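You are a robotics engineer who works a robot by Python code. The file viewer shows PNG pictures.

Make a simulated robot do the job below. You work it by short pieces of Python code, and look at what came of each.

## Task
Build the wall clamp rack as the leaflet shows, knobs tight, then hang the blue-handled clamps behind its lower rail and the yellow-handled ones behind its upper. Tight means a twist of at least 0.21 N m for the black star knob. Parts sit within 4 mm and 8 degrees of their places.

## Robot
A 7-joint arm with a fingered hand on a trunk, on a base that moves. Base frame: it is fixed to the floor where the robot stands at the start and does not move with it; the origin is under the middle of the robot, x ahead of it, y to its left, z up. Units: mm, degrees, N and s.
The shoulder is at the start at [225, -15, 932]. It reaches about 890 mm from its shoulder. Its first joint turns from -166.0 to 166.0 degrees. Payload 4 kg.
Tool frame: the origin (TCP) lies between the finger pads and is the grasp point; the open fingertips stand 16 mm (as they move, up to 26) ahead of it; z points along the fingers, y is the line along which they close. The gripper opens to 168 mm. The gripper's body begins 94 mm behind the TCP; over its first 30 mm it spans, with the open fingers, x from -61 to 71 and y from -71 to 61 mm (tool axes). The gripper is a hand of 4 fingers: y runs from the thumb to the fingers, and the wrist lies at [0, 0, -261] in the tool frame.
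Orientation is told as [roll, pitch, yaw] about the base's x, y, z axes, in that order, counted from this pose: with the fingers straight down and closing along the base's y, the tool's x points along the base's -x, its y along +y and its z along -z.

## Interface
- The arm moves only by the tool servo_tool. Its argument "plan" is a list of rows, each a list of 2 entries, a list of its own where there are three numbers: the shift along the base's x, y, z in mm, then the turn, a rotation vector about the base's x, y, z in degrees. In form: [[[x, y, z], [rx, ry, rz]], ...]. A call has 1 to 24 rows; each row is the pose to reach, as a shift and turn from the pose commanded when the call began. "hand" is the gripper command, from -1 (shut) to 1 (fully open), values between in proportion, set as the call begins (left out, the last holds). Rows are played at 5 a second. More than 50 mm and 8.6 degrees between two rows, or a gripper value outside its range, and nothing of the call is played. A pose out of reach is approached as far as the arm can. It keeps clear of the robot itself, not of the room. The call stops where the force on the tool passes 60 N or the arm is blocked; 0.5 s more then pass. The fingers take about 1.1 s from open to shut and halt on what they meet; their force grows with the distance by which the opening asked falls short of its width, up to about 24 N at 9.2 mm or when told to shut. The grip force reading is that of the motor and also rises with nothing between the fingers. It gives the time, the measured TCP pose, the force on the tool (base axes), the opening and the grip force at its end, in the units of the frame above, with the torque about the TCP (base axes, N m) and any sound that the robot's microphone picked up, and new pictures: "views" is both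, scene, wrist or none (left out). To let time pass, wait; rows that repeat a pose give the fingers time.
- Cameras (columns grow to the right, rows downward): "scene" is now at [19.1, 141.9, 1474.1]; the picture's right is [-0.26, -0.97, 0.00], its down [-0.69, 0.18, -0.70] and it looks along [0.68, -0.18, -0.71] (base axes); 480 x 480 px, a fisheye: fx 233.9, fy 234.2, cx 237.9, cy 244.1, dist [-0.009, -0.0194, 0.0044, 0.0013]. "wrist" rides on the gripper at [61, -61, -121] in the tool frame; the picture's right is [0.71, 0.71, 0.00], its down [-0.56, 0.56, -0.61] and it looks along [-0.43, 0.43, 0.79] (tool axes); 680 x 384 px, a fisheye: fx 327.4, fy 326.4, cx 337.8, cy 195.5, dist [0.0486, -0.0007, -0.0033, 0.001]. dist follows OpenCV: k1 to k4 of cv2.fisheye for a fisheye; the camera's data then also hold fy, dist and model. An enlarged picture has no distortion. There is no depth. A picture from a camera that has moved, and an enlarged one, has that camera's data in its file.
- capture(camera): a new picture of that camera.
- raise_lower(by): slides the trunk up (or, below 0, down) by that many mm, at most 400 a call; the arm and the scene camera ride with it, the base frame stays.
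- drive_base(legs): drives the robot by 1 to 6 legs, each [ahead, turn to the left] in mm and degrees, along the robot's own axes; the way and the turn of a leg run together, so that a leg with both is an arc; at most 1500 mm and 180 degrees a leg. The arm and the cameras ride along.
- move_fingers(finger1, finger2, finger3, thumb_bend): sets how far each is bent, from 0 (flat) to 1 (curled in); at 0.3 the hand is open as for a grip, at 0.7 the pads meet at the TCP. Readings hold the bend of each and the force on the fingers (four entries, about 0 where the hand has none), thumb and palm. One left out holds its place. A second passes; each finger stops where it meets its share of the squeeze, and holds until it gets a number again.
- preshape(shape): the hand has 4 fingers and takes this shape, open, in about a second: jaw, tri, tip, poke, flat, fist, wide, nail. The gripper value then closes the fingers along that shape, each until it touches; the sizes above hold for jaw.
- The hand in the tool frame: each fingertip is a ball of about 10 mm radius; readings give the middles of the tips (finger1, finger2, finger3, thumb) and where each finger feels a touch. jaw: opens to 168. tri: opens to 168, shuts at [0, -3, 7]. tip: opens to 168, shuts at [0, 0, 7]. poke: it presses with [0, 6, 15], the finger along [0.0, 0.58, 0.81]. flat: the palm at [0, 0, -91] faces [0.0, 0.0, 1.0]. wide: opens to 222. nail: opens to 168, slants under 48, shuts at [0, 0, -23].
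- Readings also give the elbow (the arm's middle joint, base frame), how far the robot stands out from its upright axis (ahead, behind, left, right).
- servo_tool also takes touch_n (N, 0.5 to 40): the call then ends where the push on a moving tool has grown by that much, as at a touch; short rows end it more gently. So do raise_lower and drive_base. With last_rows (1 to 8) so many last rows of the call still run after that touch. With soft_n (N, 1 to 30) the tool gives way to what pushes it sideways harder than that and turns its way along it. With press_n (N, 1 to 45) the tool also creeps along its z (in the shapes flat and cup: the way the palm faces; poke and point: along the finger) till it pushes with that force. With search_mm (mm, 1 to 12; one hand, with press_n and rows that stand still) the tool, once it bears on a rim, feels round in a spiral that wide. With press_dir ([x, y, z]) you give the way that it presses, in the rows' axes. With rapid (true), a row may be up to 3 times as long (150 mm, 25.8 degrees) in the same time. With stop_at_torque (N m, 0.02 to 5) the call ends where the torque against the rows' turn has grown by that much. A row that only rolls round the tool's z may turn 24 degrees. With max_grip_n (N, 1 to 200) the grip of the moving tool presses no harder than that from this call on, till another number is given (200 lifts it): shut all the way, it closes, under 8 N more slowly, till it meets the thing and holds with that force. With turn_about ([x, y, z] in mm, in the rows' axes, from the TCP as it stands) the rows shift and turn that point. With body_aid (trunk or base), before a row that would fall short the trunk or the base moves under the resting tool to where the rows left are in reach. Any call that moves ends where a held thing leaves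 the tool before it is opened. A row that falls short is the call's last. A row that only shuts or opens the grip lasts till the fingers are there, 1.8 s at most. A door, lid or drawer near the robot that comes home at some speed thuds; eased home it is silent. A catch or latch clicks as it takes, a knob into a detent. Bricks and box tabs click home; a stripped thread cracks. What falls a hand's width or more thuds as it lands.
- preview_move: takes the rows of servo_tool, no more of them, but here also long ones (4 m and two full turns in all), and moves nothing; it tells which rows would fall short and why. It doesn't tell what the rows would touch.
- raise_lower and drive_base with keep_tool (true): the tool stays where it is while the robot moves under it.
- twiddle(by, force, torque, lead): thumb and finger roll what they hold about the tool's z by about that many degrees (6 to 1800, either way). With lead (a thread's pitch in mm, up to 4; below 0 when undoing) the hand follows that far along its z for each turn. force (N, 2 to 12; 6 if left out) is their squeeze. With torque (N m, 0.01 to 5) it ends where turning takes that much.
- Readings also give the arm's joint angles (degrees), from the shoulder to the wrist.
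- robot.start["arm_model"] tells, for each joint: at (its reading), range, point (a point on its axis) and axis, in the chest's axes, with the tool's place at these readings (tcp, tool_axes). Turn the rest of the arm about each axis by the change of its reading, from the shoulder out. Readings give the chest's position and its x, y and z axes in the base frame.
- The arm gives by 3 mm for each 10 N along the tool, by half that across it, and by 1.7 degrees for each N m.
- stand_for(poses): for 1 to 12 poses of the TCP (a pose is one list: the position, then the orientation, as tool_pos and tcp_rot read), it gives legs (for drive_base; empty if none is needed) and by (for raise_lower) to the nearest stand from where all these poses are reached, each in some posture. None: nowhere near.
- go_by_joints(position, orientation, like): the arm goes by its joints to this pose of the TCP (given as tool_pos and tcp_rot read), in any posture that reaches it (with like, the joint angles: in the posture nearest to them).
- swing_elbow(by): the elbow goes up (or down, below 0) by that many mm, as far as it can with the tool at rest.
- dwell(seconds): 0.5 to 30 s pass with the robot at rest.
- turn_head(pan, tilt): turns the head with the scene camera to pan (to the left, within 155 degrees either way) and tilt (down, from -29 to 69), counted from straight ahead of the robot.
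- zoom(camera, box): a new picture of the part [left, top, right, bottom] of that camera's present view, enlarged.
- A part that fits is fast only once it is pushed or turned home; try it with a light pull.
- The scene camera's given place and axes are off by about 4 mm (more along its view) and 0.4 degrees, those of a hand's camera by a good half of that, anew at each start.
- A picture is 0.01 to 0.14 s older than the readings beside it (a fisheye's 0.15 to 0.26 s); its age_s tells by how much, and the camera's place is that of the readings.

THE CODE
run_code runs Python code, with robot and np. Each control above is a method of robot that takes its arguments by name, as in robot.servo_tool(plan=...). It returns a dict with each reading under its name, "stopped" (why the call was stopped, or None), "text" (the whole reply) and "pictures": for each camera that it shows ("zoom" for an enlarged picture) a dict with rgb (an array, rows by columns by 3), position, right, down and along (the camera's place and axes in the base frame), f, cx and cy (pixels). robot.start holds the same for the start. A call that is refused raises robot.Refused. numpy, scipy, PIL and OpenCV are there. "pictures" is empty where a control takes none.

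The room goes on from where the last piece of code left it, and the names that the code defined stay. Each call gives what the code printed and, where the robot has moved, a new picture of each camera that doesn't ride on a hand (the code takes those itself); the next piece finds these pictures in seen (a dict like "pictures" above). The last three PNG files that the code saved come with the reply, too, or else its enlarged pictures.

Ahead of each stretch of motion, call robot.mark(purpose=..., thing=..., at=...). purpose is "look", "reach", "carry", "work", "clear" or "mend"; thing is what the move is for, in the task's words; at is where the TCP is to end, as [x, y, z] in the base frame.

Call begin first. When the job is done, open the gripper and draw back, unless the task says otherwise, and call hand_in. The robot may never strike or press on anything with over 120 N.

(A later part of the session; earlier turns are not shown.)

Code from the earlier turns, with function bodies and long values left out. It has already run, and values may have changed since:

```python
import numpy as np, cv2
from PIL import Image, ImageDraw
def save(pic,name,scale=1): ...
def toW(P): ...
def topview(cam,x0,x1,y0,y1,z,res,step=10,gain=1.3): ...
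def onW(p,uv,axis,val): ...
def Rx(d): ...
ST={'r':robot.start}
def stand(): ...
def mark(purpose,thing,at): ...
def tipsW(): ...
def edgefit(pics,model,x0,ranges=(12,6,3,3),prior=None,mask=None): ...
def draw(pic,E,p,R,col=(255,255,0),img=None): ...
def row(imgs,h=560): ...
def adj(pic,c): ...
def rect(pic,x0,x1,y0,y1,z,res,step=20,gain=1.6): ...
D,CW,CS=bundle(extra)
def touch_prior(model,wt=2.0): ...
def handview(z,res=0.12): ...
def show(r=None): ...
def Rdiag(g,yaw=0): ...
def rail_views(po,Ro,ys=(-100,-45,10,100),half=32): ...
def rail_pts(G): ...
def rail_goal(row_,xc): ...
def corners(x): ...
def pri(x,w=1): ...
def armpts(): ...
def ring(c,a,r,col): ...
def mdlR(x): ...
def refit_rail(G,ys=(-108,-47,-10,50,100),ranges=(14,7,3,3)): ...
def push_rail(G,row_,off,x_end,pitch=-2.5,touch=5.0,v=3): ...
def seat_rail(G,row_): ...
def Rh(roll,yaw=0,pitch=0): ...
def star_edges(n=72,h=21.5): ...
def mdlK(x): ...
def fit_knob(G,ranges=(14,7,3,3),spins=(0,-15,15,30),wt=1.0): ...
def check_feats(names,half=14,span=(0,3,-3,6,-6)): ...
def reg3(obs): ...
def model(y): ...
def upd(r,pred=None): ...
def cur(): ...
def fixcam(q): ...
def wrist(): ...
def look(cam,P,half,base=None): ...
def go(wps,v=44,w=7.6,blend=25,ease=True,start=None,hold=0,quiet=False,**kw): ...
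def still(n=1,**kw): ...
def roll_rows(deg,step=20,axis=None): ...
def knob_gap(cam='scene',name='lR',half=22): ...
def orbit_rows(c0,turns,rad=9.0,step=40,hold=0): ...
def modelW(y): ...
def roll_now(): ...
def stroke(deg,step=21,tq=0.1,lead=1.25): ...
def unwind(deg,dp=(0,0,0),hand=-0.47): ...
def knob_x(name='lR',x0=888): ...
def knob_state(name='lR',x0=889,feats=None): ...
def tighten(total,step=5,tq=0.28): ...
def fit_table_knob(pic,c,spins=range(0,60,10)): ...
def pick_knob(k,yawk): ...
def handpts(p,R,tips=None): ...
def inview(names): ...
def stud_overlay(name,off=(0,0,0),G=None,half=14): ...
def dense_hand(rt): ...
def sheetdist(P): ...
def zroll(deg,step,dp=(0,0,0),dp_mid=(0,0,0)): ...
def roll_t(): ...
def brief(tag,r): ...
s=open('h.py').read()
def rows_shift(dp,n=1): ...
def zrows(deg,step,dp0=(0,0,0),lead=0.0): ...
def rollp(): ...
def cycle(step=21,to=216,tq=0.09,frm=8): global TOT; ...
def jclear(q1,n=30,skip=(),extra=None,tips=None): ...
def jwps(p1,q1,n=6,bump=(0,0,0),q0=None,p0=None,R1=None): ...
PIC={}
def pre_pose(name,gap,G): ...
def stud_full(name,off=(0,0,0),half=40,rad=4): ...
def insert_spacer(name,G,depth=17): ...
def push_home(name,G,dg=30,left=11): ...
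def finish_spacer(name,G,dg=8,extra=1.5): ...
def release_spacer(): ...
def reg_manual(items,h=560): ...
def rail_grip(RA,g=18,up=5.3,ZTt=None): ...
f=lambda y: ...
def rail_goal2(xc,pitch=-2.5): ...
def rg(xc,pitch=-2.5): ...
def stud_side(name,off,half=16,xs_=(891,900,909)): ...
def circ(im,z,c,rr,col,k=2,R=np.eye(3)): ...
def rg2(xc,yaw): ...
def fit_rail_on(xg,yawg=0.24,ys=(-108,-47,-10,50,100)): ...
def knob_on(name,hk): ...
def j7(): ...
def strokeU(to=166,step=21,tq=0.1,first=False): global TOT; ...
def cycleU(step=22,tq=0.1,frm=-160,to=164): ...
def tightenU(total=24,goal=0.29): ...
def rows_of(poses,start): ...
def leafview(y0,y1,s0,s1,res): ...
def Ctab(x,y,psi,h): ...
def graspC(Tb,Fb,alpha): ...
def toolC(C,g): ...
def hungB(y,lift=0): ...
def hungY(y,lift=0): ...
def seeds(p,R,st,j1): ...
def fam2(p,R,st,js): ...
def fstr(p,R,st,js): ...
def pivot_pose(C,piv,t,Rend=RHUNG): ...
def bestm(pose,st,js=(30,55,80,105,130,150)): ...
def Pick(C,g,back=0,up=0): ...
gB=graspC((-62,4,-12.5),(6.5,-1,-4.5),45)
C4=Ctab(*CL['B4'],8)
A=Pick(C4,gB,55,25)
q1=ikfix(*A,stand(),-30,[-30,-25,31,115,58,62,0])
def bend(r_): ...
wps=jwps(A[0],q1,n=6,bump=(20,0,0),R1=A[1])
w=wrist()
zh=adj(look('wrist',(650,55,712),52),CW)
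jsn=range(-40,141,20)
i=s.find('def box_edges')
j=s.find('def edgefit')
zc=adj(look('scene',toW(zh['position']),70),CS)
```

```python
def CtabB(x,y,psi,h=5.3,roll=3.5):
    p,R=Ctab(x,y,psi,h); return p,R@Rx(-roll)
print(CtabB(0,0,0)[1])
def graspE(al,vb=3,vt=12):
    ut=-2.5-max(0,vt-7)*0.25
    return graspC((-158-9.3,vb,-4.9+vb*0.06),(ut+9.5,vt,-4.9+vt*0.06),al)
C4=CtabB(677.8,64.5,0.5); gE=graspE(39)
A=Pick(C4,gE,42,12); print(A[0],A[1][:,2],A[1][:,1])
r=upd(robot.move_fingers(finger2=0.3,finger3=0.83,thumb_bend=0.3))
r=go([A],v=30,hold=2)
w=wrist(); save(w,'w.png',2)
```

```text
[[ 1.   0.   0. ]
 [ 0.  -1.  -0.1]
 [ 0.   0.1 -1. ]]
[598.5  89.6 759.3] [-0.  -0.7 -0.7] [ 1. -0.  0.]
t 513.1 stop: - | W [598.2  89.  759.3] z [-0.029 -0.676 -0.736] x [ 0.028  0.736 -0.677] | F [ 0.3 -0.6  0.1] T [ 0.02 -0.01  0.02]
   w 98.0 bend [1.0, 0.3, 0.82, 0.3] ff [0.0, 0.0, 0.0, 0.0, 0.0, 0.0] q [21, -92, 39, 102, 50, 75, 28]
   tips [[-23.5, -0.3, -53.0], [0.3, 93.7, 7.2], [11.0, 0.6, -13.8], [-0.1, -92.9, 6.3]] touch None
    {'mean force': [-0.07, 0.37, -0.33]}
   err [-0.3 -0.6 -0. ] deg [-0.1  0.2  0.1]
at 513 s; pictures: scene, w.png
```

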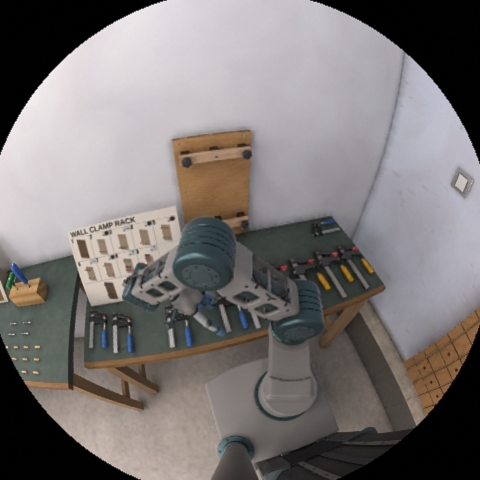

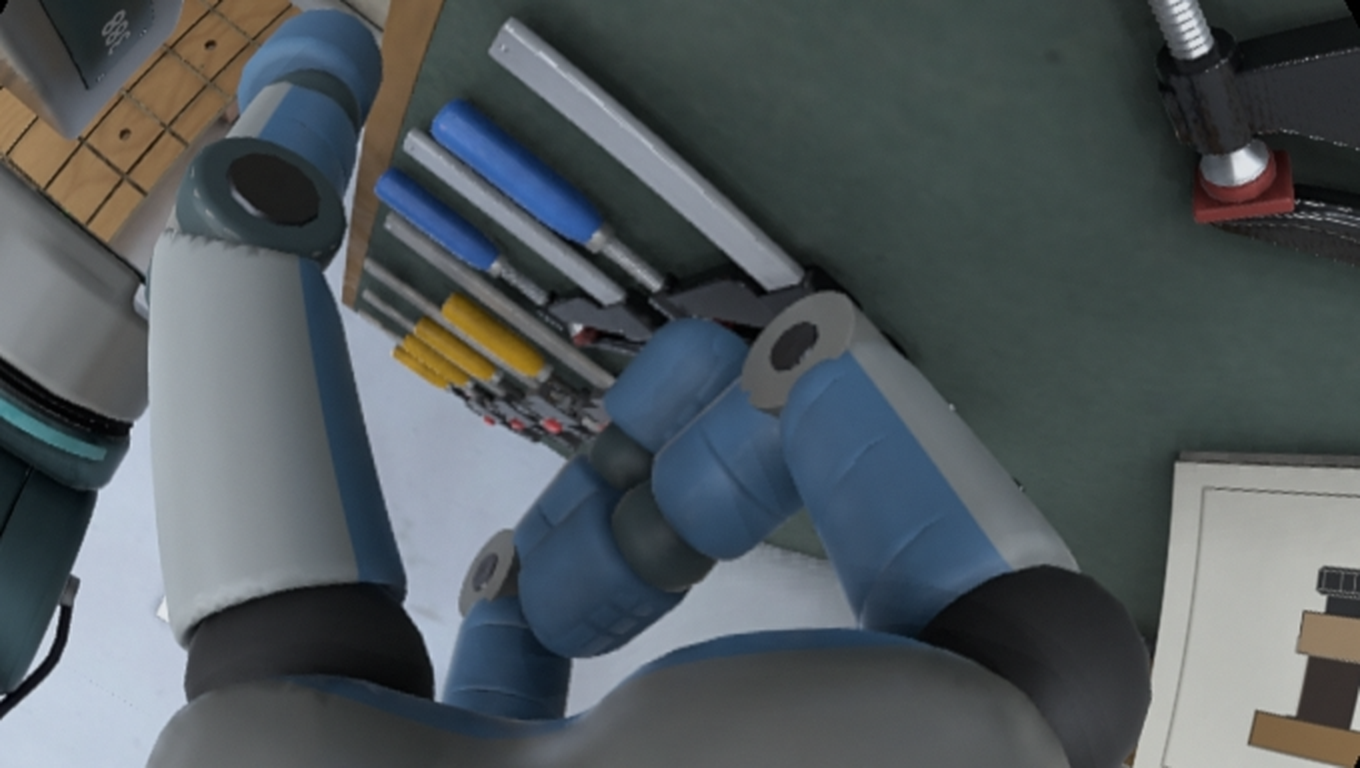

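```python
ze=adj(look('wrist',(522,62,707),24),CW); zb=adj(look('wrist',(612,52,708),30),CW)
PIC['B4_e']=ze; PIC['B4_b']=zb
Image.fromarray(np.hstack([np.clip(q['rgb']*1.2,0,255).astype('u1') for q in (ze,zb)])).save('w.png')
print(toW(ze['position']))
```

```text
[543.9 216.5 807.4]
at 513 s; pictures: w.png
```

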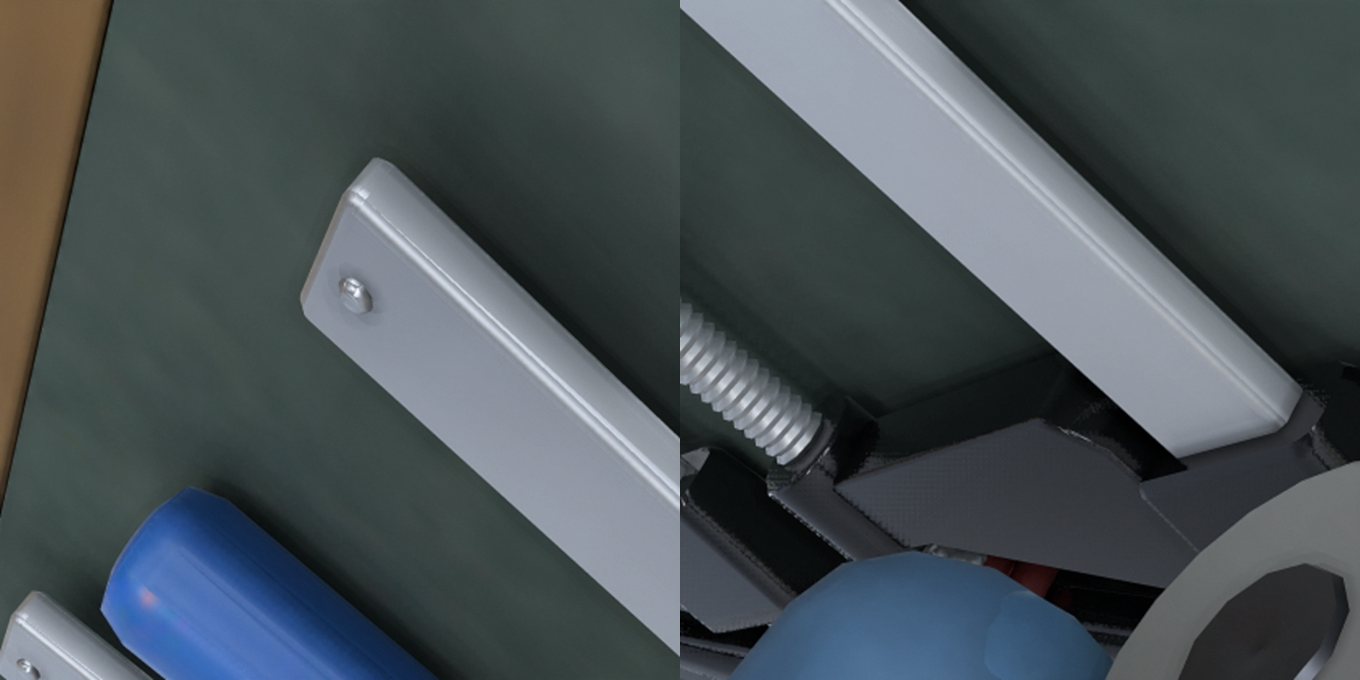

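```python
for z_ in (706,707.5,709):
    a=onW(ze,np.array([[302,307],[353,192],[679,655],[679,493]]),2,z_); b=onW(zb,np.array([[1,9],[505,468],[607,428]]),2,z_)
    c=onW(zh,np.array([[952,947],[1045,929],[545,441],[790,767],[722,680]])/2,2,z_)
    print(z_,a[:,:2].round(1).tolist(),b[:,:2].round(1).tolist(),'|',c[:,:2].round(1).tolist())
q=PIC['B45_w']; print(toW(q['position']))
Image.fromarray(np.hstack([rect(q,610,700,0,100,z_,0.15,step=10,gain=1.7) for z_ in (707.5,710)])).save('t.png')
```

```text
706 [[519.0, 50.4], [519.2, 66.0], [555.6, 50.4], [547.7, 67.1]] [[570.1, 50.5], [632.2, 51.4], [630.5, 67.6]] | [[679.8, 60.3], [679.7, 71.8], [627.2, 55.1], [659.5, 56.4], [650.4, 55.8]]
707.5 [[519.4, 52.8], [519.6, 68.2], [555.4, 52.9], [547.6, 69.3]] [[569.7, 53.0], [630.9, 53.8], [629.2, 69.8]] | [[678.8, 62.3], [678.7, 73.7], [626.8, 57.2], [658.8, 58.5], [649.7, 57.8]]
709 [[519.8, 55.3], [519.9, 70.4], [555.2, 55.3], [547.6, 71.5]] [[569.3, 55.4], [629.6, 56.3], [627.9, 72.0]] | [[677.8, 64.3], [677.7, 75.6], [626.4, 59.3], [658.0, 60.6], [649.1, 59.9]]
[563.5 -31.8 885.8]
at 513 s; pictures: t.png
```

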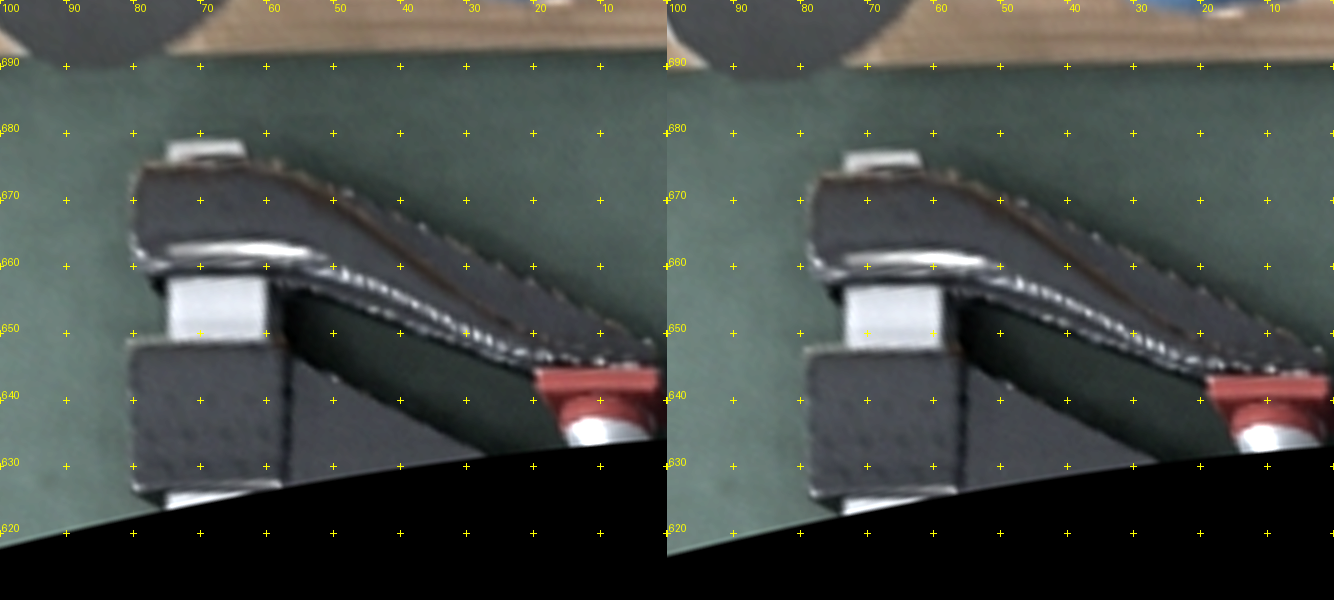

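```python
C4=CtabB(678.2,66.5,0.4); gE=graspE(39)
P0_=toolC(C4,gE); tb=P0_[0]+P0_[1]@[0,-93,6.5]; tf=P0_[0]+P0_[1]@[0,93.7,7]; print(P0_[0],tb,tf)
mark('reach','blue-handled clamp',P0_[0])
r=go([(P0_[0]+[0,2,7],P0_[1])],v=22,quiet=True)
r=go([(P0_[0]+[0,0,-2.5],P0_[1])],v=2.5,ease=False,touch_n=2,start=ST['cmd']); print(tipsW().round(1))
w=wrist(); save(w,'w.png',2)
```

```text
[597.7  63.4 716.4] [504.6  63.2 711.6] [691.1  54.5 711.2]
t 516.0 stop: stopped in row 4: the force on the tool changed by as much as was aske | W [596.7  63.2 713.6] z [-0.029 -0.675 -0.737] x [ 0.03   0.737 -0.676] | F [0.8 0.6 1.5] T [ 0.   -0.04  0.  ]
   w 98.6 bend [1.0, 0.3, 0.82, 0.3] ff [0.0, 1.1, 0.0, 0.0, 0.5, 0.0] q [29, -98, 44, 103, 41, 69, 36]
   tips [[-23.5, -0.3, -53.0], [-0.2, 92.2, 6.8], [11.0, 0.6, -13.8], [-0.2, -94.1, 7.4]] touch [None, [6.1, 94.2, 13.7], None, [6.2, -93.8, 13.4]]
   err [-0.9 -0.3 -0.3] deg [-0.   0.1  0.2]
[[597.3  81.7 768.6]
 [688.7  54.6 708.6]
 [598.1  80.6 716.3]
 [502.5  61.9 708.4]]
at 516 s; pictures: scene, w.png
```

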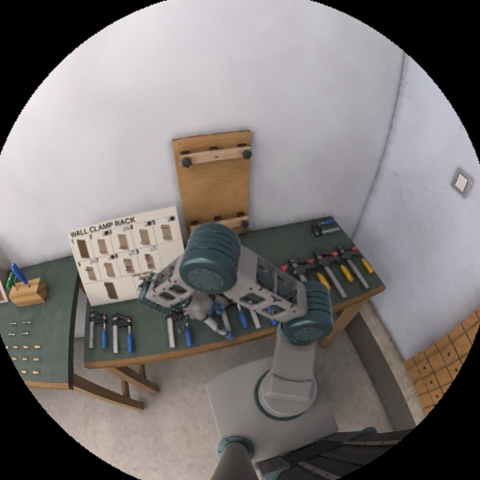

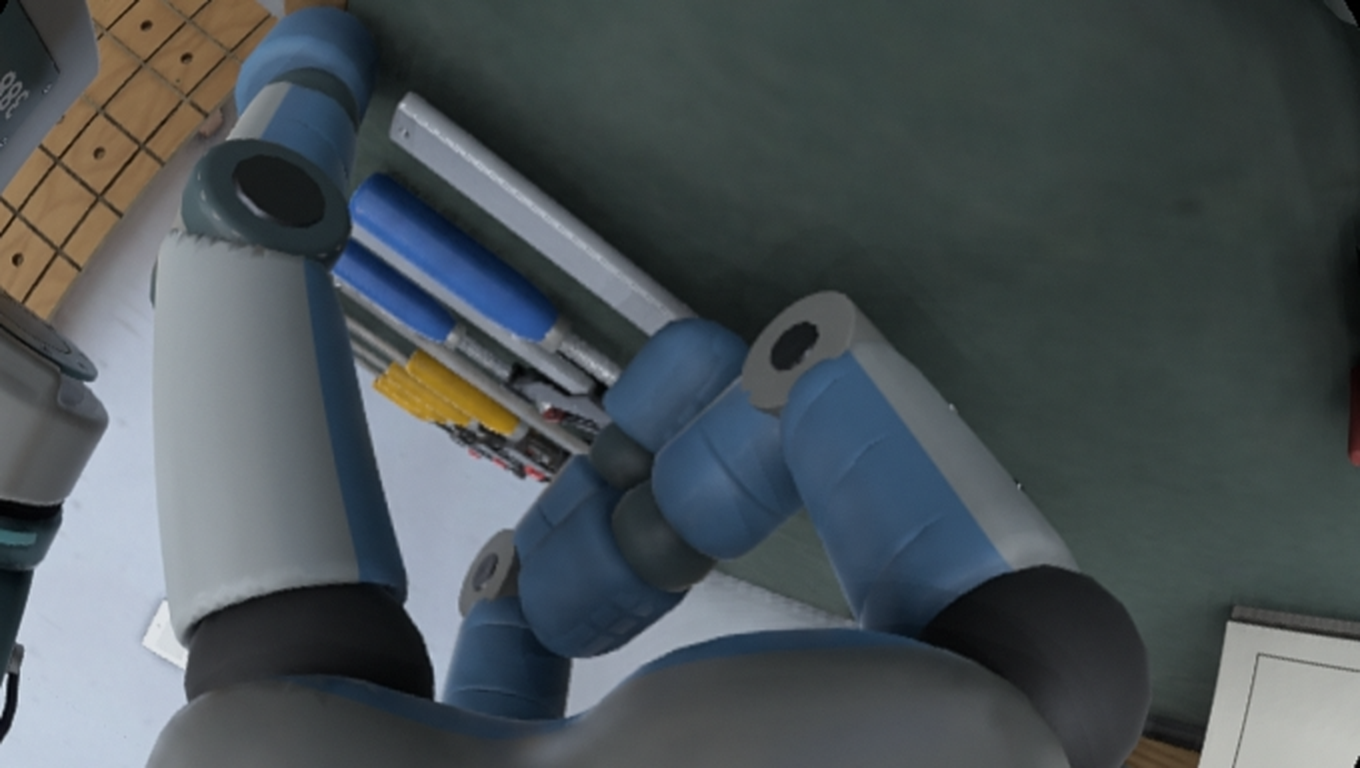

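```python
r=upd(robot.move_fingers(finger2=0.44,thumb_bend=bend(84.5))); show()
r=still(2); show(); print(tipsW().round(1))
p,R=cur(); ze2=adj(look('wrist',p+R@[0,-80,7],24),CW)
Image.fromarray(row([np.clip(ze2['rgb']*1.3,0,255).astype('u1'),np.clip(wrist()['rgb']*1.3,0,255).astype('u1')],560)).save('w.png')
```

```text
t 517.0 stop: - | W [596.6  63.  713.3] z [-0.031 -0.675 -0.737] x [ 0.03   0.737 -0.676] | F [0.6 0.6 1.2] T [ 0.02 -0.02 -0.02]
   w 99.6 bend [1.0, 0.29, 0.82, 0.32] ff [0.0, 0.2, 0.0, 0.1, 0.0, 0.0] q [29, -98, 44, 103, 41, 69, 36]
   tips [[-23.5, -0.3, -53.0], [0.4, 95.5, 5.3], [11.0, 0.6, -13.8], [-0.5, -96.8, 2.7]] touch None
    {'mean force': [0.32, -0.18, 0.6]}
t 517.5 stop: - | W [596.6  63.  713.3] z [-0.031 -0.675 -0.737] x [ 0.03   0.737 -0.676] | F [-0.7  0.4  0. ] T [ 0.01 -0.01  0.  ]
   w 99.6 bend [1.0, 0.29, 0.82, 0.32] ff [0.1, 0.2, 0.0, 0.0, 0.0, 0.0] q [29, -98, 44, 103, 41, 69, 36]
   tips [[-23.5, -0.3, -53.0], [0.4, 95.5, 5.3], [11.0, 0.6, -13.8], [-0.5, -96.8, 2.7]] touch None
    {'mean force': [-0.11, -0.08, 0.66]}
[[597.2  81.5 768.3]
 [691.9  55.7 708.9]
 [598.   80.4 716. ]
 [499.8  64.9 711.9]]
at 518 s; pictures: scene, w.png
```

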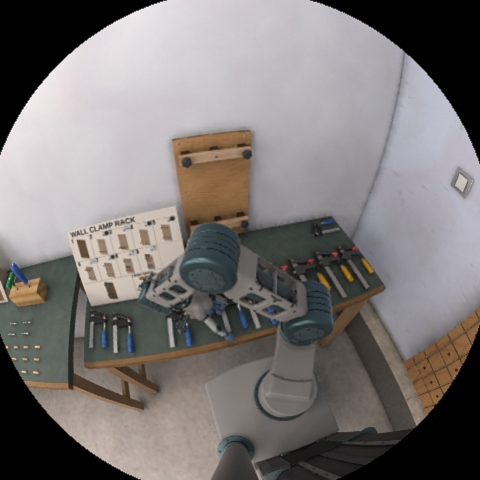

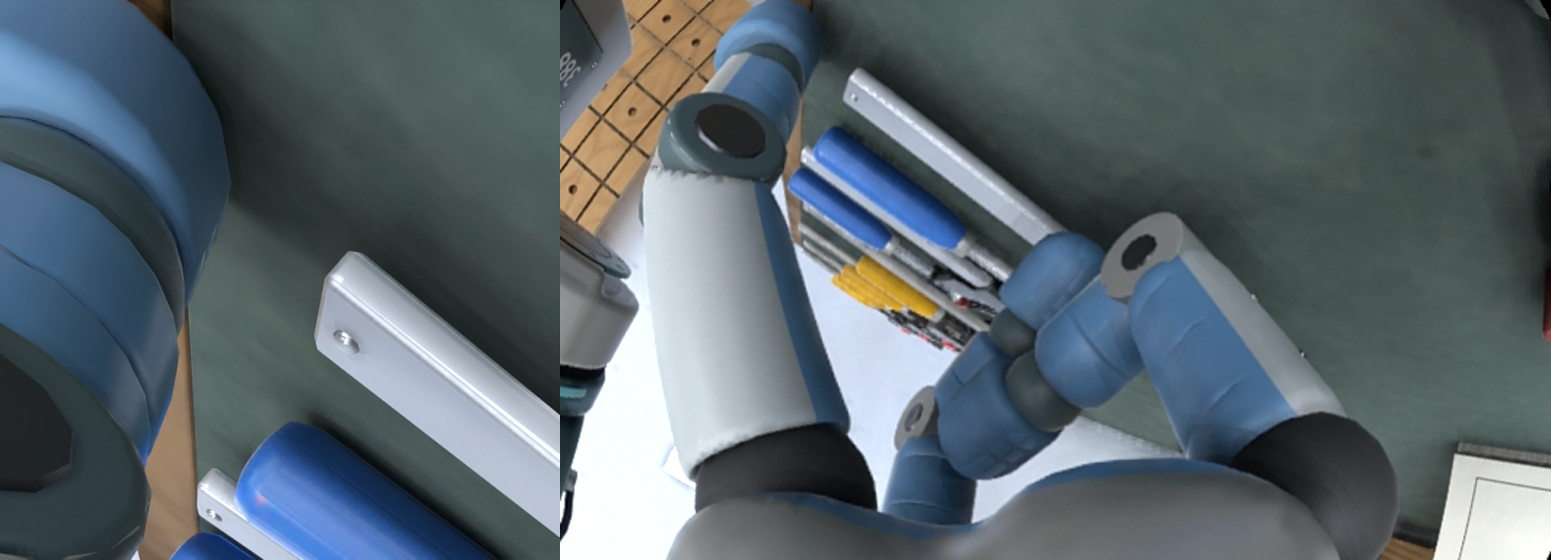

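```python
r=upd(robot.move_fingers(finger2=0.36,thumb_bend=0.36)); show(); print(r['text'][:1500]); print(tipsW().round(1))
```

```text
t 518.8 stop: - | W [596.4  63.2 714. ] z [-0.036 -0.675 -0.737] x [ 0.022  0.737 -0.676] | F [1.5 0.4 3.8] T [-0.01  0.51 -0.06]
   w 85.2 bend [1.0, 0.28, 0.82, 0.38] ff [0.0, 3.7, 0.1, 0.1, 10.0, 0.0] q [29, -97, 44, 102, 41, 70, 35]
   tips [[-23.5, -0.3, -53.0], [0.1, 96.1, 4.2], [11.0, 0.6, -13.8], [-0.1, -77.7, 7.0]] touch [None, [5.9, 88.2, -3.2], None, [2.6, -77.8, 10.6]]
    {'mean force': [-0.76, -0.12, 1.96]}
clock: 518.8
tool_pos: [582.0, 144.6, 714.0]
tcp_rot: [-0.9, -42.5, -83.8]
contact_force: [1.4, 0.6, 3.8]
mean force: [-0.76, -0.12, 1.96]
wrist_torque: [-0.08, 0.5, -0.06]
grip_width: 85.2
gripper_force: 6.8
shape: fingers
bend: [1.0, 0.28, 0.82, 0.38]
finger forces: [0.0, 3.7, 0.1, 0.1, 10.0, 0.0]
fingertips: [[-23.5, -0.3, -53.0], [0.1, 96.1, 4.2], [11.0, 0.6, -13.8], [-0.1, -77.7, 7.0]]
touch: [-, [5.9, 88.2, -3.2], -, [2.6, -77.8, 10.6]]
joint angles: [29.0, -97.2, 44.2, 102.4, 40.6, 69.6, 35.4]
elbow: [472.9, 163.2, 1109.8]
trunk travel left (down, up): [-431.0, 159.0]
robot x, y, heading: [209.8, 17.4, 6.9]
stands out: [494.0, 255.0, 323.0, 267.0]
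chest position: [208.4, 15.0, 947.5]
chest axes: [[0.9926, 0.1217, 0.0001], [-0.1217, 0.9926, -0.0001], [-0.0001, 0.0001, 1.0]]
head pan, tilt: [-15.1, 45.3]
stops so far: 1, the hardest at 68 N
[[597.4  81.7 769. ]
 [692.2  56.6 709.7]
 [597.7  80.6 716.7]
 [518.5  61.6 709.8]]
at 519 s; pictures: scene
```

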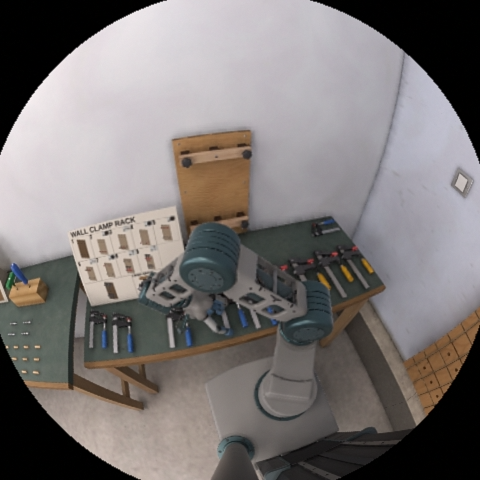

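```python
r=upd(robot.dwell(seconds=0.5)); show(); print(tipsW().round(1))
p,R=cur(); ze2=adj(look('wrist',p+R@[0,-72,7],24),CW)
zs=adj(look('scene',(600,50,712),110),CS)
Image.fromarray(row([np.clip(ze2['rgb']*1.3,0,255).astype('u1'),np.clip(zs['rgb']*1.5,0,255).astype('u1')],680)).save('w.png')
```

```text
t 519.3 stop: - | W [599.   65.  714.1] z [-0.037 -0.675 -0.737] x [ 0.023  0.737 -0.676] | F [ 2.2 -0.5  1.1] T [0.   0.01 0.  ]
   w 91.2 bend [1.0, 0.31, 0.82, 0.33] ff [0.1, 1.5, 0.0, 0.0, 1.2, 0.0] q [29, -97, 44, 102, 41, 70, 35]
   tips [[-23.5, -0.3, -53.0], [0.0, 92.7, 4.3], [11.0, 0.6, -13.8], [0.3, -85.5, 8.1]] touch [None, [3.6, 85.4, -1.5], None, [6.3, -92.4, 16.2]]
    {'mean force': [2.57, 0.49, 5.68]}
[[600.1  83.4 769.1]
 [691.5  58.2 709.9]
 [600.4  82.4 716.8]
 [513.3  63.3 708.9]]
at 519 s; pictures: scene, w.png
```

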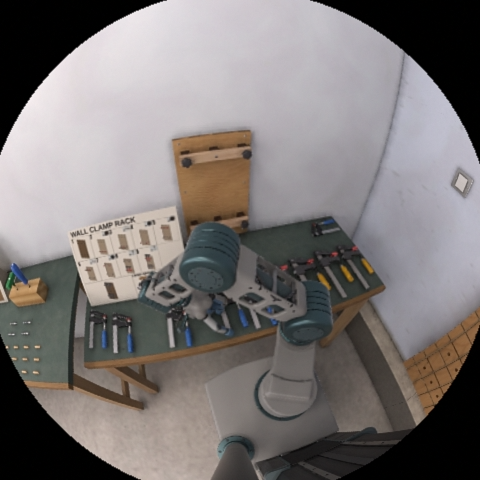

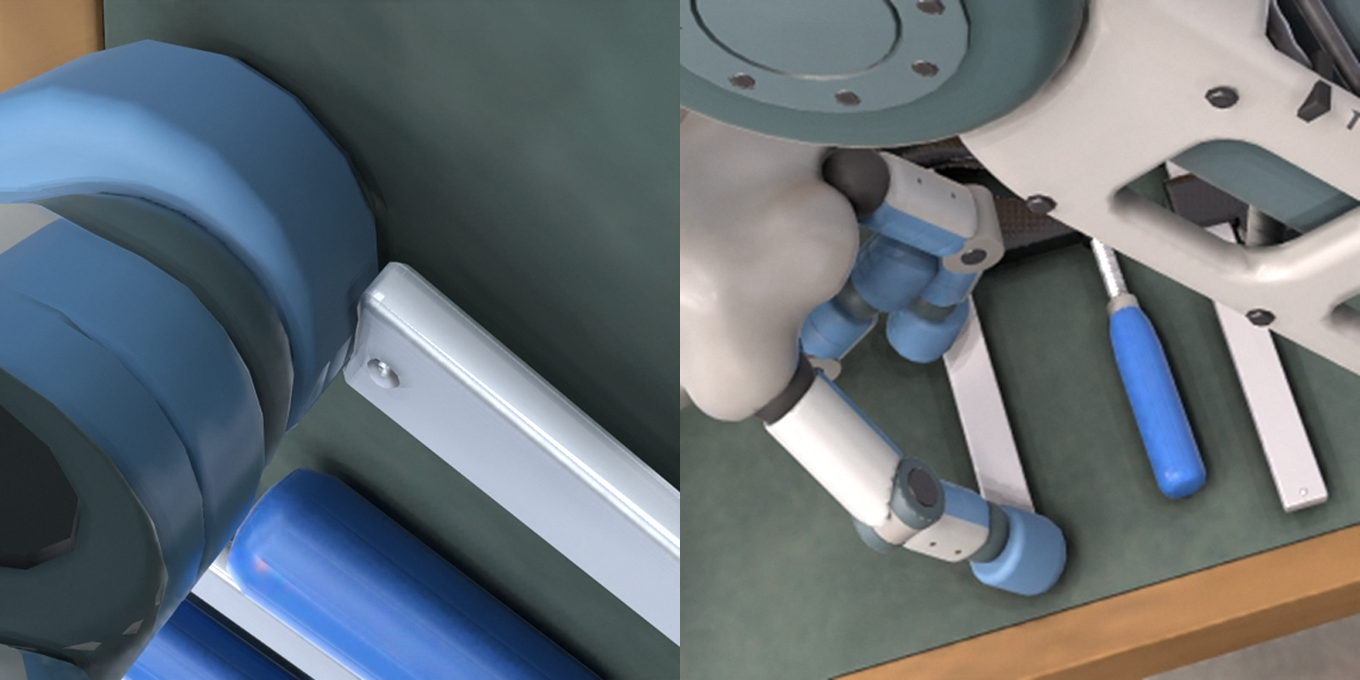

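```python
def fs(r=None):
    r=r or ST['r']; t=r['fingertips']; print('t',r['clock'],'f2',t[1],'th',t[3],'ff',r['finger forces'][1],r['finger forces'][4],'bend',r['bend'],'touch',r['touch'] and (r['touch'][1],r['touch'][3]),'F',toW(r.get('mean force',r['contact_force'])),'T',np.round(toW(r['wrist_torque']),2).tolist())
for i in range(3): r=upd(robot.dwell(seconds=0.5)); fs()
```

```text
t 519.8 f2 [0.0, 90.8, 5.5] th [-0.1, -84.1, 5.0] ff 1.1 2.2 bend [1.0, 0.31, 0.82, 0.36] touch ([4.1, 83.5, -0.9], [3.4, -86.4, 9.3]) F [0.8 0.4 0.8] T [0.02, 0.13, -0.05]
t 520.3 f2 [0.8, 90.5, 3.6] th [-0.5, -81.0, 6.8] ff 3.1 7.7 bend [1.0, 0.31, 0.82, 0.35] touch ([4.0, 84.0, -0.4], [2.9, -79.4, 9.9]) F [-0.8  0.7  2.5] T [-0.01, 0.29, -0.05]
t 520.8 f2 [-0.5, 94.4, 2.8] th [-0.8, -77.6, 5.7] ff 3.7 8.9 bend [1.0, 0.3, 0.82, 0.38] touch ([4.0, 86.3, -0.6], [2.6, -78.0, 9.8]) F [-1.9 -0.3  4.2] T [-0.03, 0.3, -0.03]
at 521 s; pictures: scene
```

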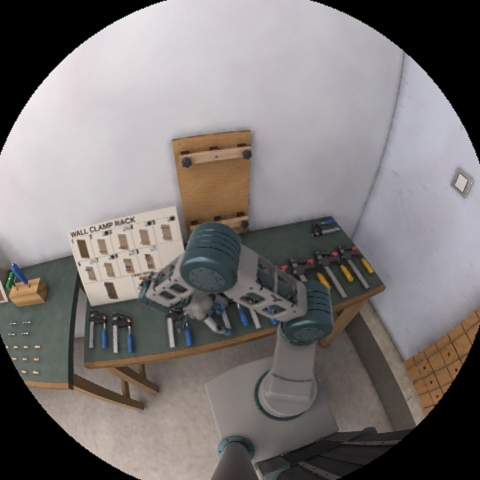

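```python
r=upd(robot.servo_tool(plan=rows_shift([0,1,2.0]))); fs()
r=upd(robot.move_fingers(finger2=0.5,thumb_bend=0.35)); fs()
for i in range(3): r=upd(robot.dwell(seconds=0.5)); fs()
print(tipsW().round(1))
```

```text
t 521.5 f2 [-0.5, 89.1, 4.2] th [0.5, -85.4, 6.7] ff 1.1 0.3 bend [1.0, 0.32, 0.82, 0.35] touch ([3.8, 80.6, 1.5], [1.6, -76.1, 3.4]) F [ 0.7 -0.9 -0.7] T [-0.04, -0.0, 0.04]
t 522.6 f2 [0.3, 87.1, 5.0] th [-0.3, -82.9, 7.8] ff 7.0 8.5 bend [1.0, 0.33, 0.82, 0.33] touch ([2.6, 80.3, 2.2], [2.3, -75.7, 7.7]) F [-0.   0.7  2.3] T [-0.03, 0.02, 0.04]
t 523.2 f2 [0.3, 87.1, 5.0] th [-0.3, -82.9, 7.8] ff 7.2 8.3 bend [1.0, 0.33, 0.82, 0.33] touch ([2.4, 79.7, 1.7], [2.2, -75.5, 7.7]) F [-1.2  0.3  3.1] T [-0.05, 0.01, 0.01]
t 523.7 f2 [0.3, 87.1, 5.0] th [-0.3, -82.9, 7.8] ff 7.2 8.3 bend [1.0, 0.33, 0.82, 0.33] touch ([2.7, 79.9, 1.5], [2.2, -75.8, 7.8]) F [-1.   0.9  2.9] T [0.01, 0.02, 0.01]
t 524.2 f2 [0.3, 87.1, 5.0] th [-0.3, -82.9, 7.8] ff 7.3 8.2 bend [1.0, 0.33, 0.82, 0.34] touch ([3.0, 80.3, 2.1], [1.9, -76.5, 7.4]) F [-0.4  0.4  3.1] T [-0.0, 0.04, -0.01]
[[598.3  83.8 770.9]
 [684.9  59.2 712.1]
 [599.3  83.1 718.7]
 [515.   63.6 710. ]]
at 524 s; pictures: scene
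```

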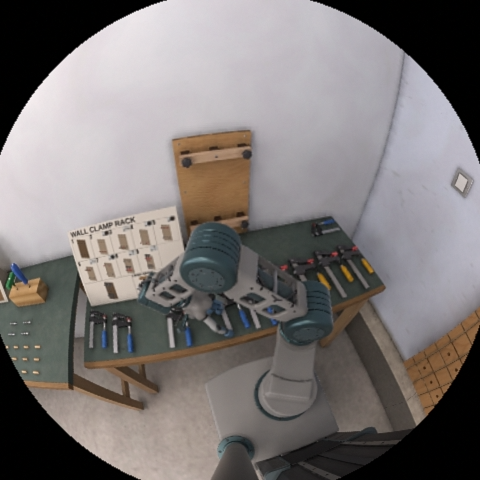

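```python
p,R=cur()
mark('carry','blue-handled clamp',toolC(hungB(66),gE)[0])
r=go([(p+[0,0,22],R)],v=6,hold=3,quiet=True); fs(); print(r['stopped'])
p,R=cur(); ze2=adj(look('wrist',p+R@[0,-72,7],24),CW)
zs=adj(look('scene',(600,50,725),110),CS)
Image.fromarray(row([np.clip(ze2['rgb']*1.3,0,255).astype('u1'),np.clip(zs['rgb']*1.5,0,255).astype('u1')],680)).save('w.png'); save(wrist(),'w2.png',2)
```

```text
Traceback (most recent call last):
  File "code217", line 3, in <module>
    r=go([(p+[0,0,22],R)],v=6,hold=3,quiet=True); fs(); print(r['stopped'])
                                                  ~~^^
  File "code215", line 2, in fs
    r=r or ST['r']; t=r['fingertips']; print('t',r['clock'],'f2',t[1],'th',t[3],'ff',r['finger forces'][1],r['finger forces'][4],'bend',r['bend'],'touch',r['touch'] and (r['touch'][1],r['touch'][3]),'F',toW(r.get('mean force',r['contact_force'])),'T',np.round(toW(r['wrist_torque']),2).tolist())
                                                                                                                                                          ~^^^^^^^^^
KeyError: 'touch'
at 525 s; pictures: scene
```

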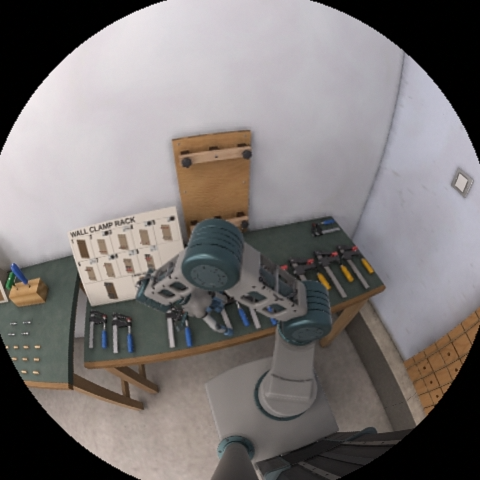

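```python
def fs(r=None):
    r=r or ST['r']; t=r['fingertips']; tc=r.get('touch'); print('t',r['clock'],'f2',t[1],'th',t[3],'ff',r['finger forces'][1],r['finger forces'][4],'bend',r['bend'],'touch',tc and (tc[1],tc[3]),'F',toW(r.get('mean force',r['contact_force'])),'T',np.round(toW(r['wrist_torque']),2).tolist())
fs(); print(ST['r']['text'][-400:]); print(cur()[0])
r=upd(robot.dwell(seconds=0.5)); fs()
p,R=cur(); ze2=adj(look('wrist',p+R@[0,-72,7],30),CW)
zs=adj(look('scene',(600,50,715),110),CS)
Image.fromarray(row([np.clip(ze2['rgb']*1.3,0,255).astype('u1'),np.clip(zs['rgb']*1.5,0,255).astype('u1')],680)).save('w.png'); save(wrist(),'w2.png',2)
```

```text
t 525.4 f2 [0.0, 71.2, 7.8] th [0.2, -82.7, 6.0] ff 0.0 0.0 bend [1.0, 0.4, 0.82, 0.35] touch None F [-0.8  0.3  0.7] T [0.03, -0.01, -0.02]
 left (down, up): [-431.0, 159.0]
robot x, y, heading: [209.8, 17.4, 6.9]
stands out: [482.0, 255.0, 323.0, 267.0]
chest position: [208.4, 15.0, 947.5]
chest axes: [[0.9926, 0.1216, 0.0001], [-0.1216, 0.9926, -0.0001], [-0.0001, 0.0001, 1.0]]
head pan, tilt: [-15.1, 45.3]
stops so far: 1, the hardest at 68 N
stopped in row 5: the held thing left the tool; the commanded pose is now the measured one
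[597.   66.1 730.7]
t 526.0 f2 [0.0, 71.2, 7.8] th [0.2, -82.7, 6.0] ff 0.1 0.0 bend [1.0, 0.4, 0.82, 0.35] touch None F [-0.2 -0.1 -0.3] T [0.04, 0.01, 0.01]
at 526 s; pictures: scene, w.png, w2.png
```

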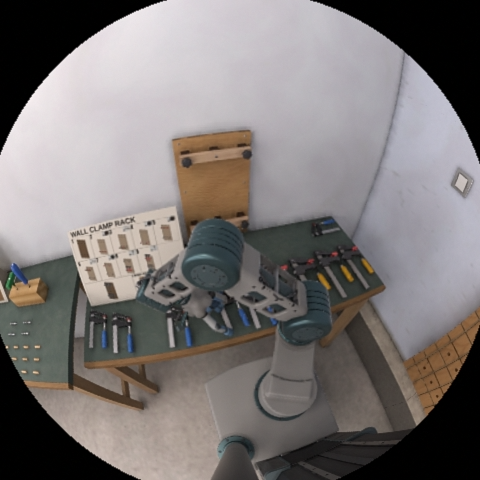

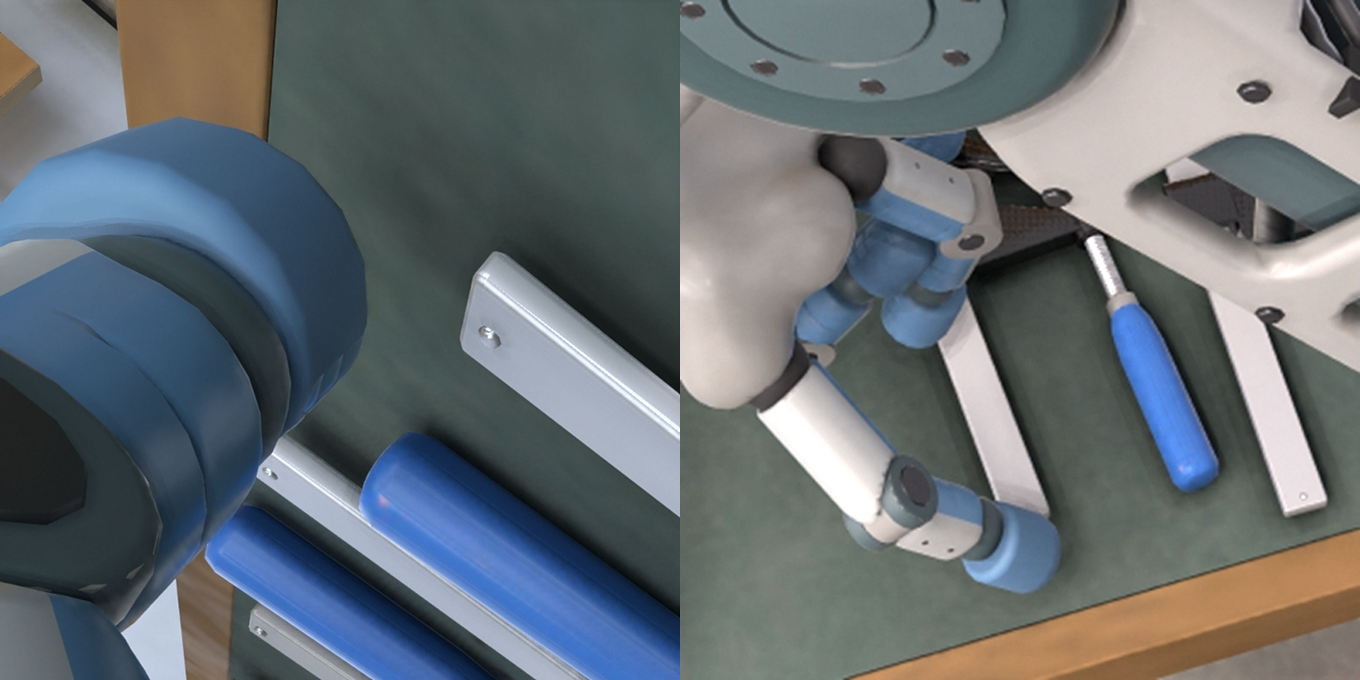

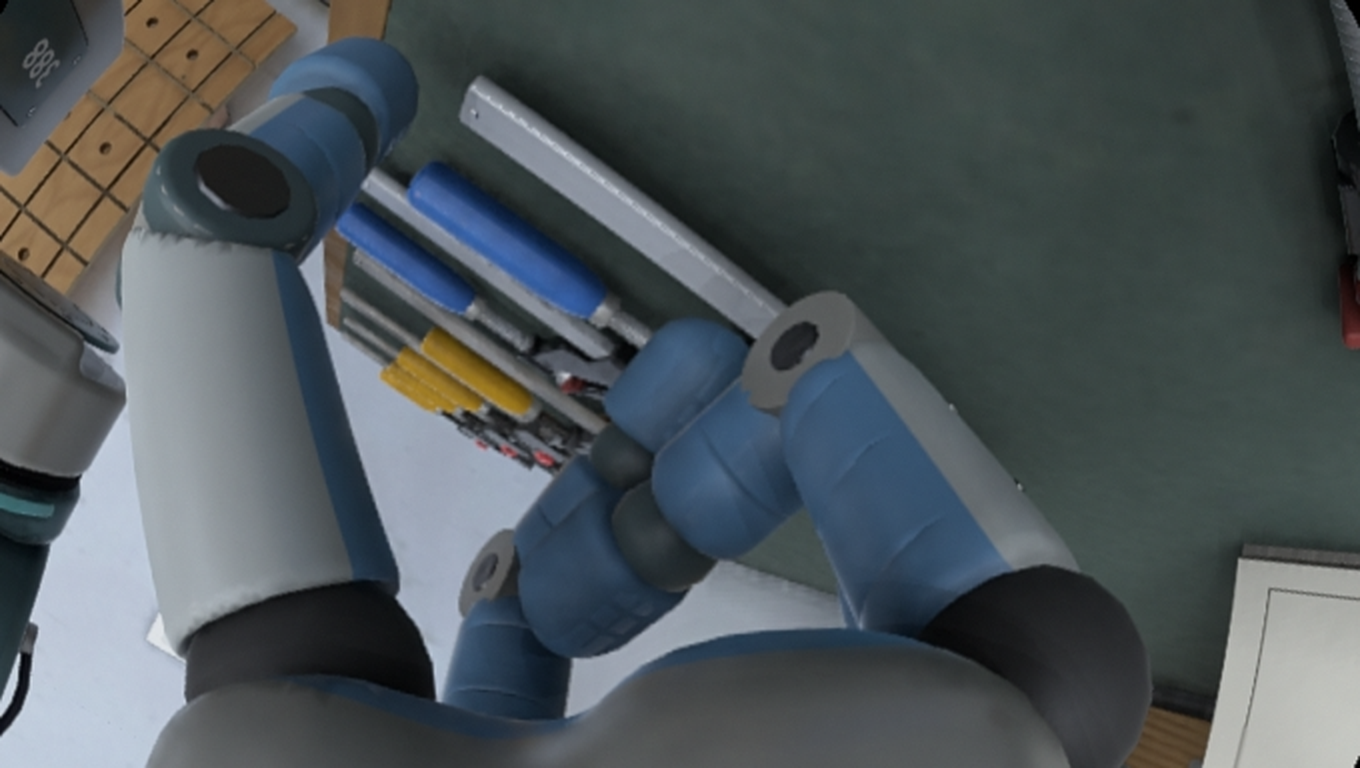

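```python
def seg(a,b,n,N): 
    a,b=np.array(a,float),np.array(b,float); t=np.linspace(0,1,n)[:,None]; return (a+(b-a)*t,np.tile((b-a)/np.linalg.norm(b-a),(n,1)),[np.array(q,float) for q in N])
DB=dict(L=158.7,hw=7.5,ht=2.2,ub=-52.3,wb=5,uw=-61.5,ww=4,v0=16,v1=48,vs=57,h0=-108,h1=-152,hr=8.4)
def clamp_edges(d,C,cam):
    L,hw,ht=d['L'],d['hw'],d['ht']; c=C[1].T@(cam-C[0]); E=[]; A=[(0,0,-1),(0,0,1),(0,1,0),(0,-1,0)]
    # silhouette edges of the bar's cross-section
    cs=[(sv*hw,sw*ht) for sv in(-1,1) for sw in(-1,1)]; ang=[np.arctan2(*( (np.array(q)-c[1:])@np.array([[-c[1],c[2]],[-c[2],-c[1]]]))[::-1]) for q in cs]
    for i in (np.argmin(ang),np.argmax(ang)):
        v,w=cs[i]; v*=0.97; w*=0.9; E.append(seg((-L+3,v,w),(d['ub']-12,v,w),60,A))
    sw=-1 if c[2]<0 else 1
    E.append(seg((-L,-hw+1.5,sw*ht*.8),(-L,hw-1.5,sw*ht*.8),14,A))
    E.append(seg((d['ub'],-hw+2,sw*(d['wb'] if c[0]>d['ub'] else ht)),(d['ub'],hw-2,sw*(d['wb'] if c[0]>d['ub'] else ht)),10,A))
    E.append(seg((d['uw'],d['v0'],sw*d['ww']),(d['uw'],d['v1'],sw*d['ww']),14,A))
    e=c[1:]-[d['vs'],0]; e/=np.linalg.norm(e)
    for s_ in(-1,1):
        n=s_*np.array([-e[1],e[0]])*d['hr']; E.append(seg((d['h0'],d['vs']+n[0],n[1]),(d['h1'],d['vs']+n[0],n[1]),20,A))
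    return E
def fmask2(pic,u):
    im=cv2.GaussianBlur(pic['rgb'].astype('f4'),(0,0),2); m=(im[...,2]>1.3*im[...,0]+10)&(im[...,2]>1.12*im[...,1])&(im[...,2]<1.65*im[...,1])
    m=cv2.morphologyEx(m.astype('u1'),cv2.MORPH_OPEN,np.ones((15,15),'u1')); m=cv2.dilate(m,np.ones((15,15),'u1'))
    H,W=m.shape; return m[np.clip(u[:,1].round().astype(int),0,H-1),np.clip(u[:,0].round().astype(int),0,W-1)]==0
def clamp_views(C,d,pts=None,half=34,cam='wrist'):
    out=[]
    for l in pts or [(-d['L']+14,18,0),(d['ub']-22,16,0)]:
        try: out.append(adj(look(cam,C[0]+C[1]@l,half),CW if cam=='wrist' else CS))
        except Exception as e: print('no view',l)
    return out
def fit_clamp_table(c0,d,mk,shifts=((0,0),(4,0),(-4,0),(0,4),(0,-4)),pics=None):
    pics=pics or clamp_views(mk(*c0),d); cam=toW(pics[0]['position'])
    f=lambda y:(lambda C:(clamp_edges(d,C,cam),C[0],C[1]))(mk(*y)); best=None
    for dx,dy in shifts:
        y,e,n=edgefit(pics,f,[c0[0]+dx,c0[1]+dy,c0[2]],ranges=(30,15,7,4,3),mask=fmask2)
        if best is None or n-10*e>best[2]-10*best[1]: best=(y,e,n)
    print('clamp',best); return best[0],row([draw(q,*f(best[0])) for q in pics],600)
mkB=lambda x,y,psi:CtabB(x,y,psi,h=5.2)
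cB,im=fit_clamp_table((681,67,2.5),DB,mkB); Image.fromarray(im).save('w.png')
```

```text
clamp (array([682.5,  72.3,   6.5]), 1.4578469091461965, 86)
at 526 s; pictures: w.png
```

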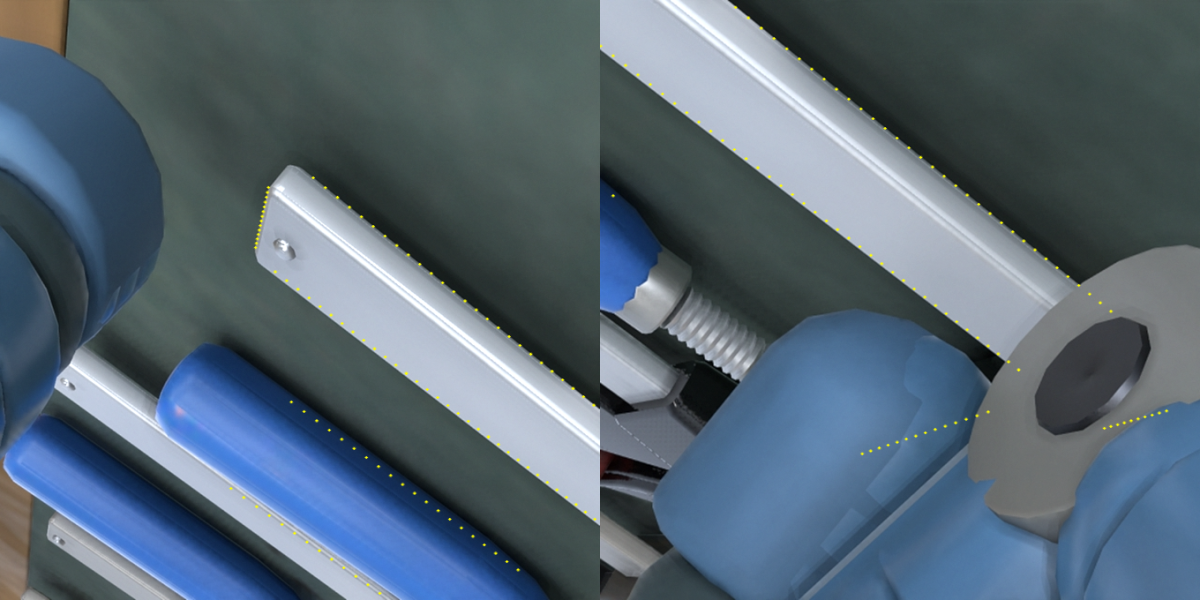

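```python
Image.fromarray(topview('scene',490,700,-110,100,712,0.2,step=10,gain=1.6)).save('b45.png')
```

```text
at 526 s; pictures: b45.png
```

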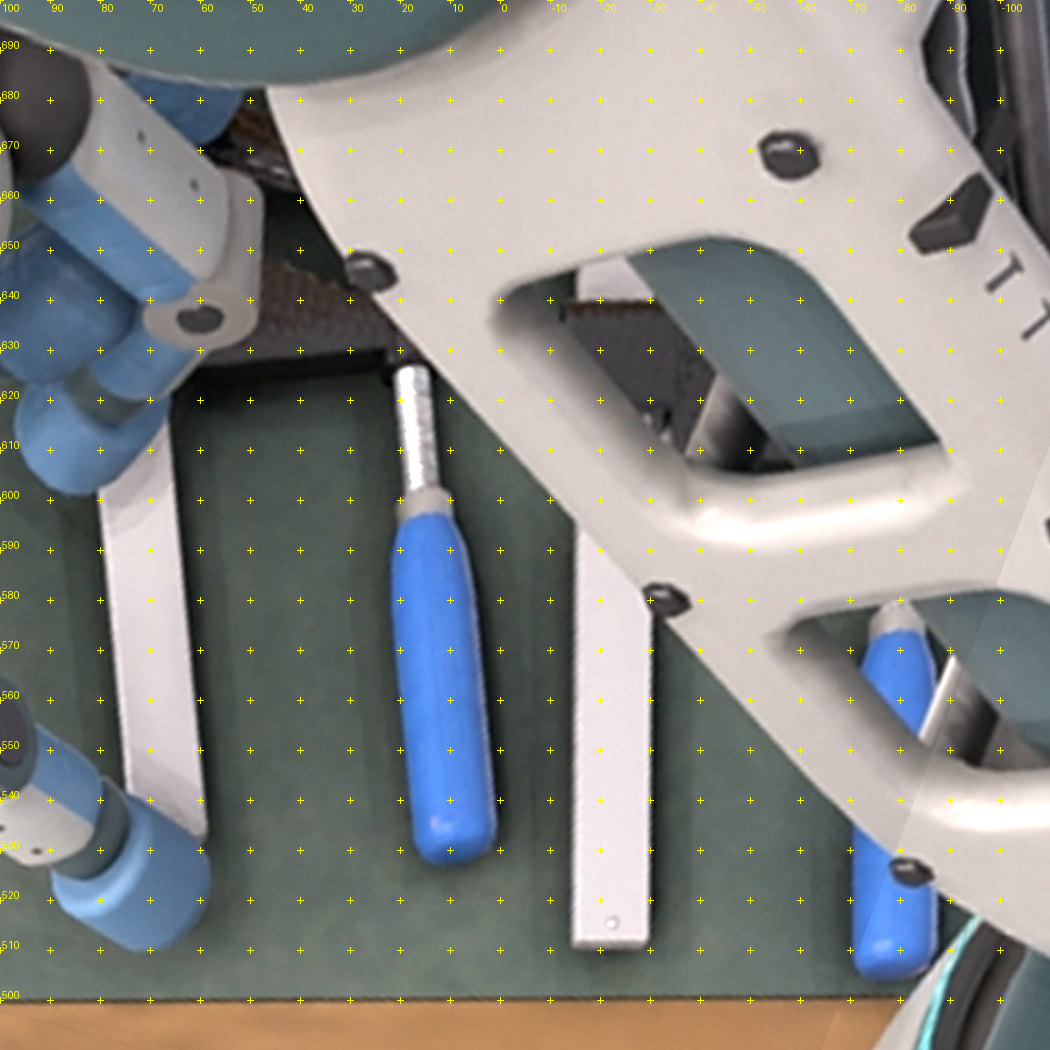

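```python
def graspE(al,vb=2,vt=-1,wb=-3.2,wt=-3.0):
    return graspC((-158.7-8.5,vb,wb),(8.5,vt,wt),al)
mkB=lambda x,y,psi:CtabB(x,y,psi,h=6.3,roll=1.0)
C4=mkB(683,74.3,5.6); gE=graspE(41); P0_=toolC(C4,gE); print(P0_[0],P0_[0]+P0_[1]@[0,-93,7],P0_[0]+P0_[1]@[0,93,7])
mark('mend','blue-handled clamp',P0_[0])
r=upd(robot.move_fingers(finger2=0.3,thumb_bend=0.3)); fs()
r=go([(P0_[0]+[0,0,9],P0_[1]),P0_],v=6,w=3,blend=3,quiet=True,hold=1); fs(); print(cur()[0]-P0_[0],tipsW().round(1))
```

```text
[603.5  70.8 715.6] [511.7  55.5 710.5] [696.5  76.8 710.3]
t 527.2 f2 [-0.1, 85.9, 9.3] th [0.7, -92.2, 6.6] ff 0.1 0.0 bend [1.0, 0.33, 0.82, 0.31] touch None F [ 0.  -0.   0.1] T [-0.0, -0.02, -0.01]
t 528.7 f2 [0.0, 93.2, 6.9] th [0.7, -92.2, 6.6] ff 0.0 0.0 bend [1.0, 0.3, 0.82, 0.31] touch None F [ 0.2  1.2 -1. ] T [-0.02, -0.01, -0.01]
[ 0.8 -0.4 -0.3] [[602.1  88.5 770.3]
 [697.5  76.  710.2]
 [603.1  87.7 718.1]
 [513.2  56.3 710. ]]
at 529 s; pictures: scene
```

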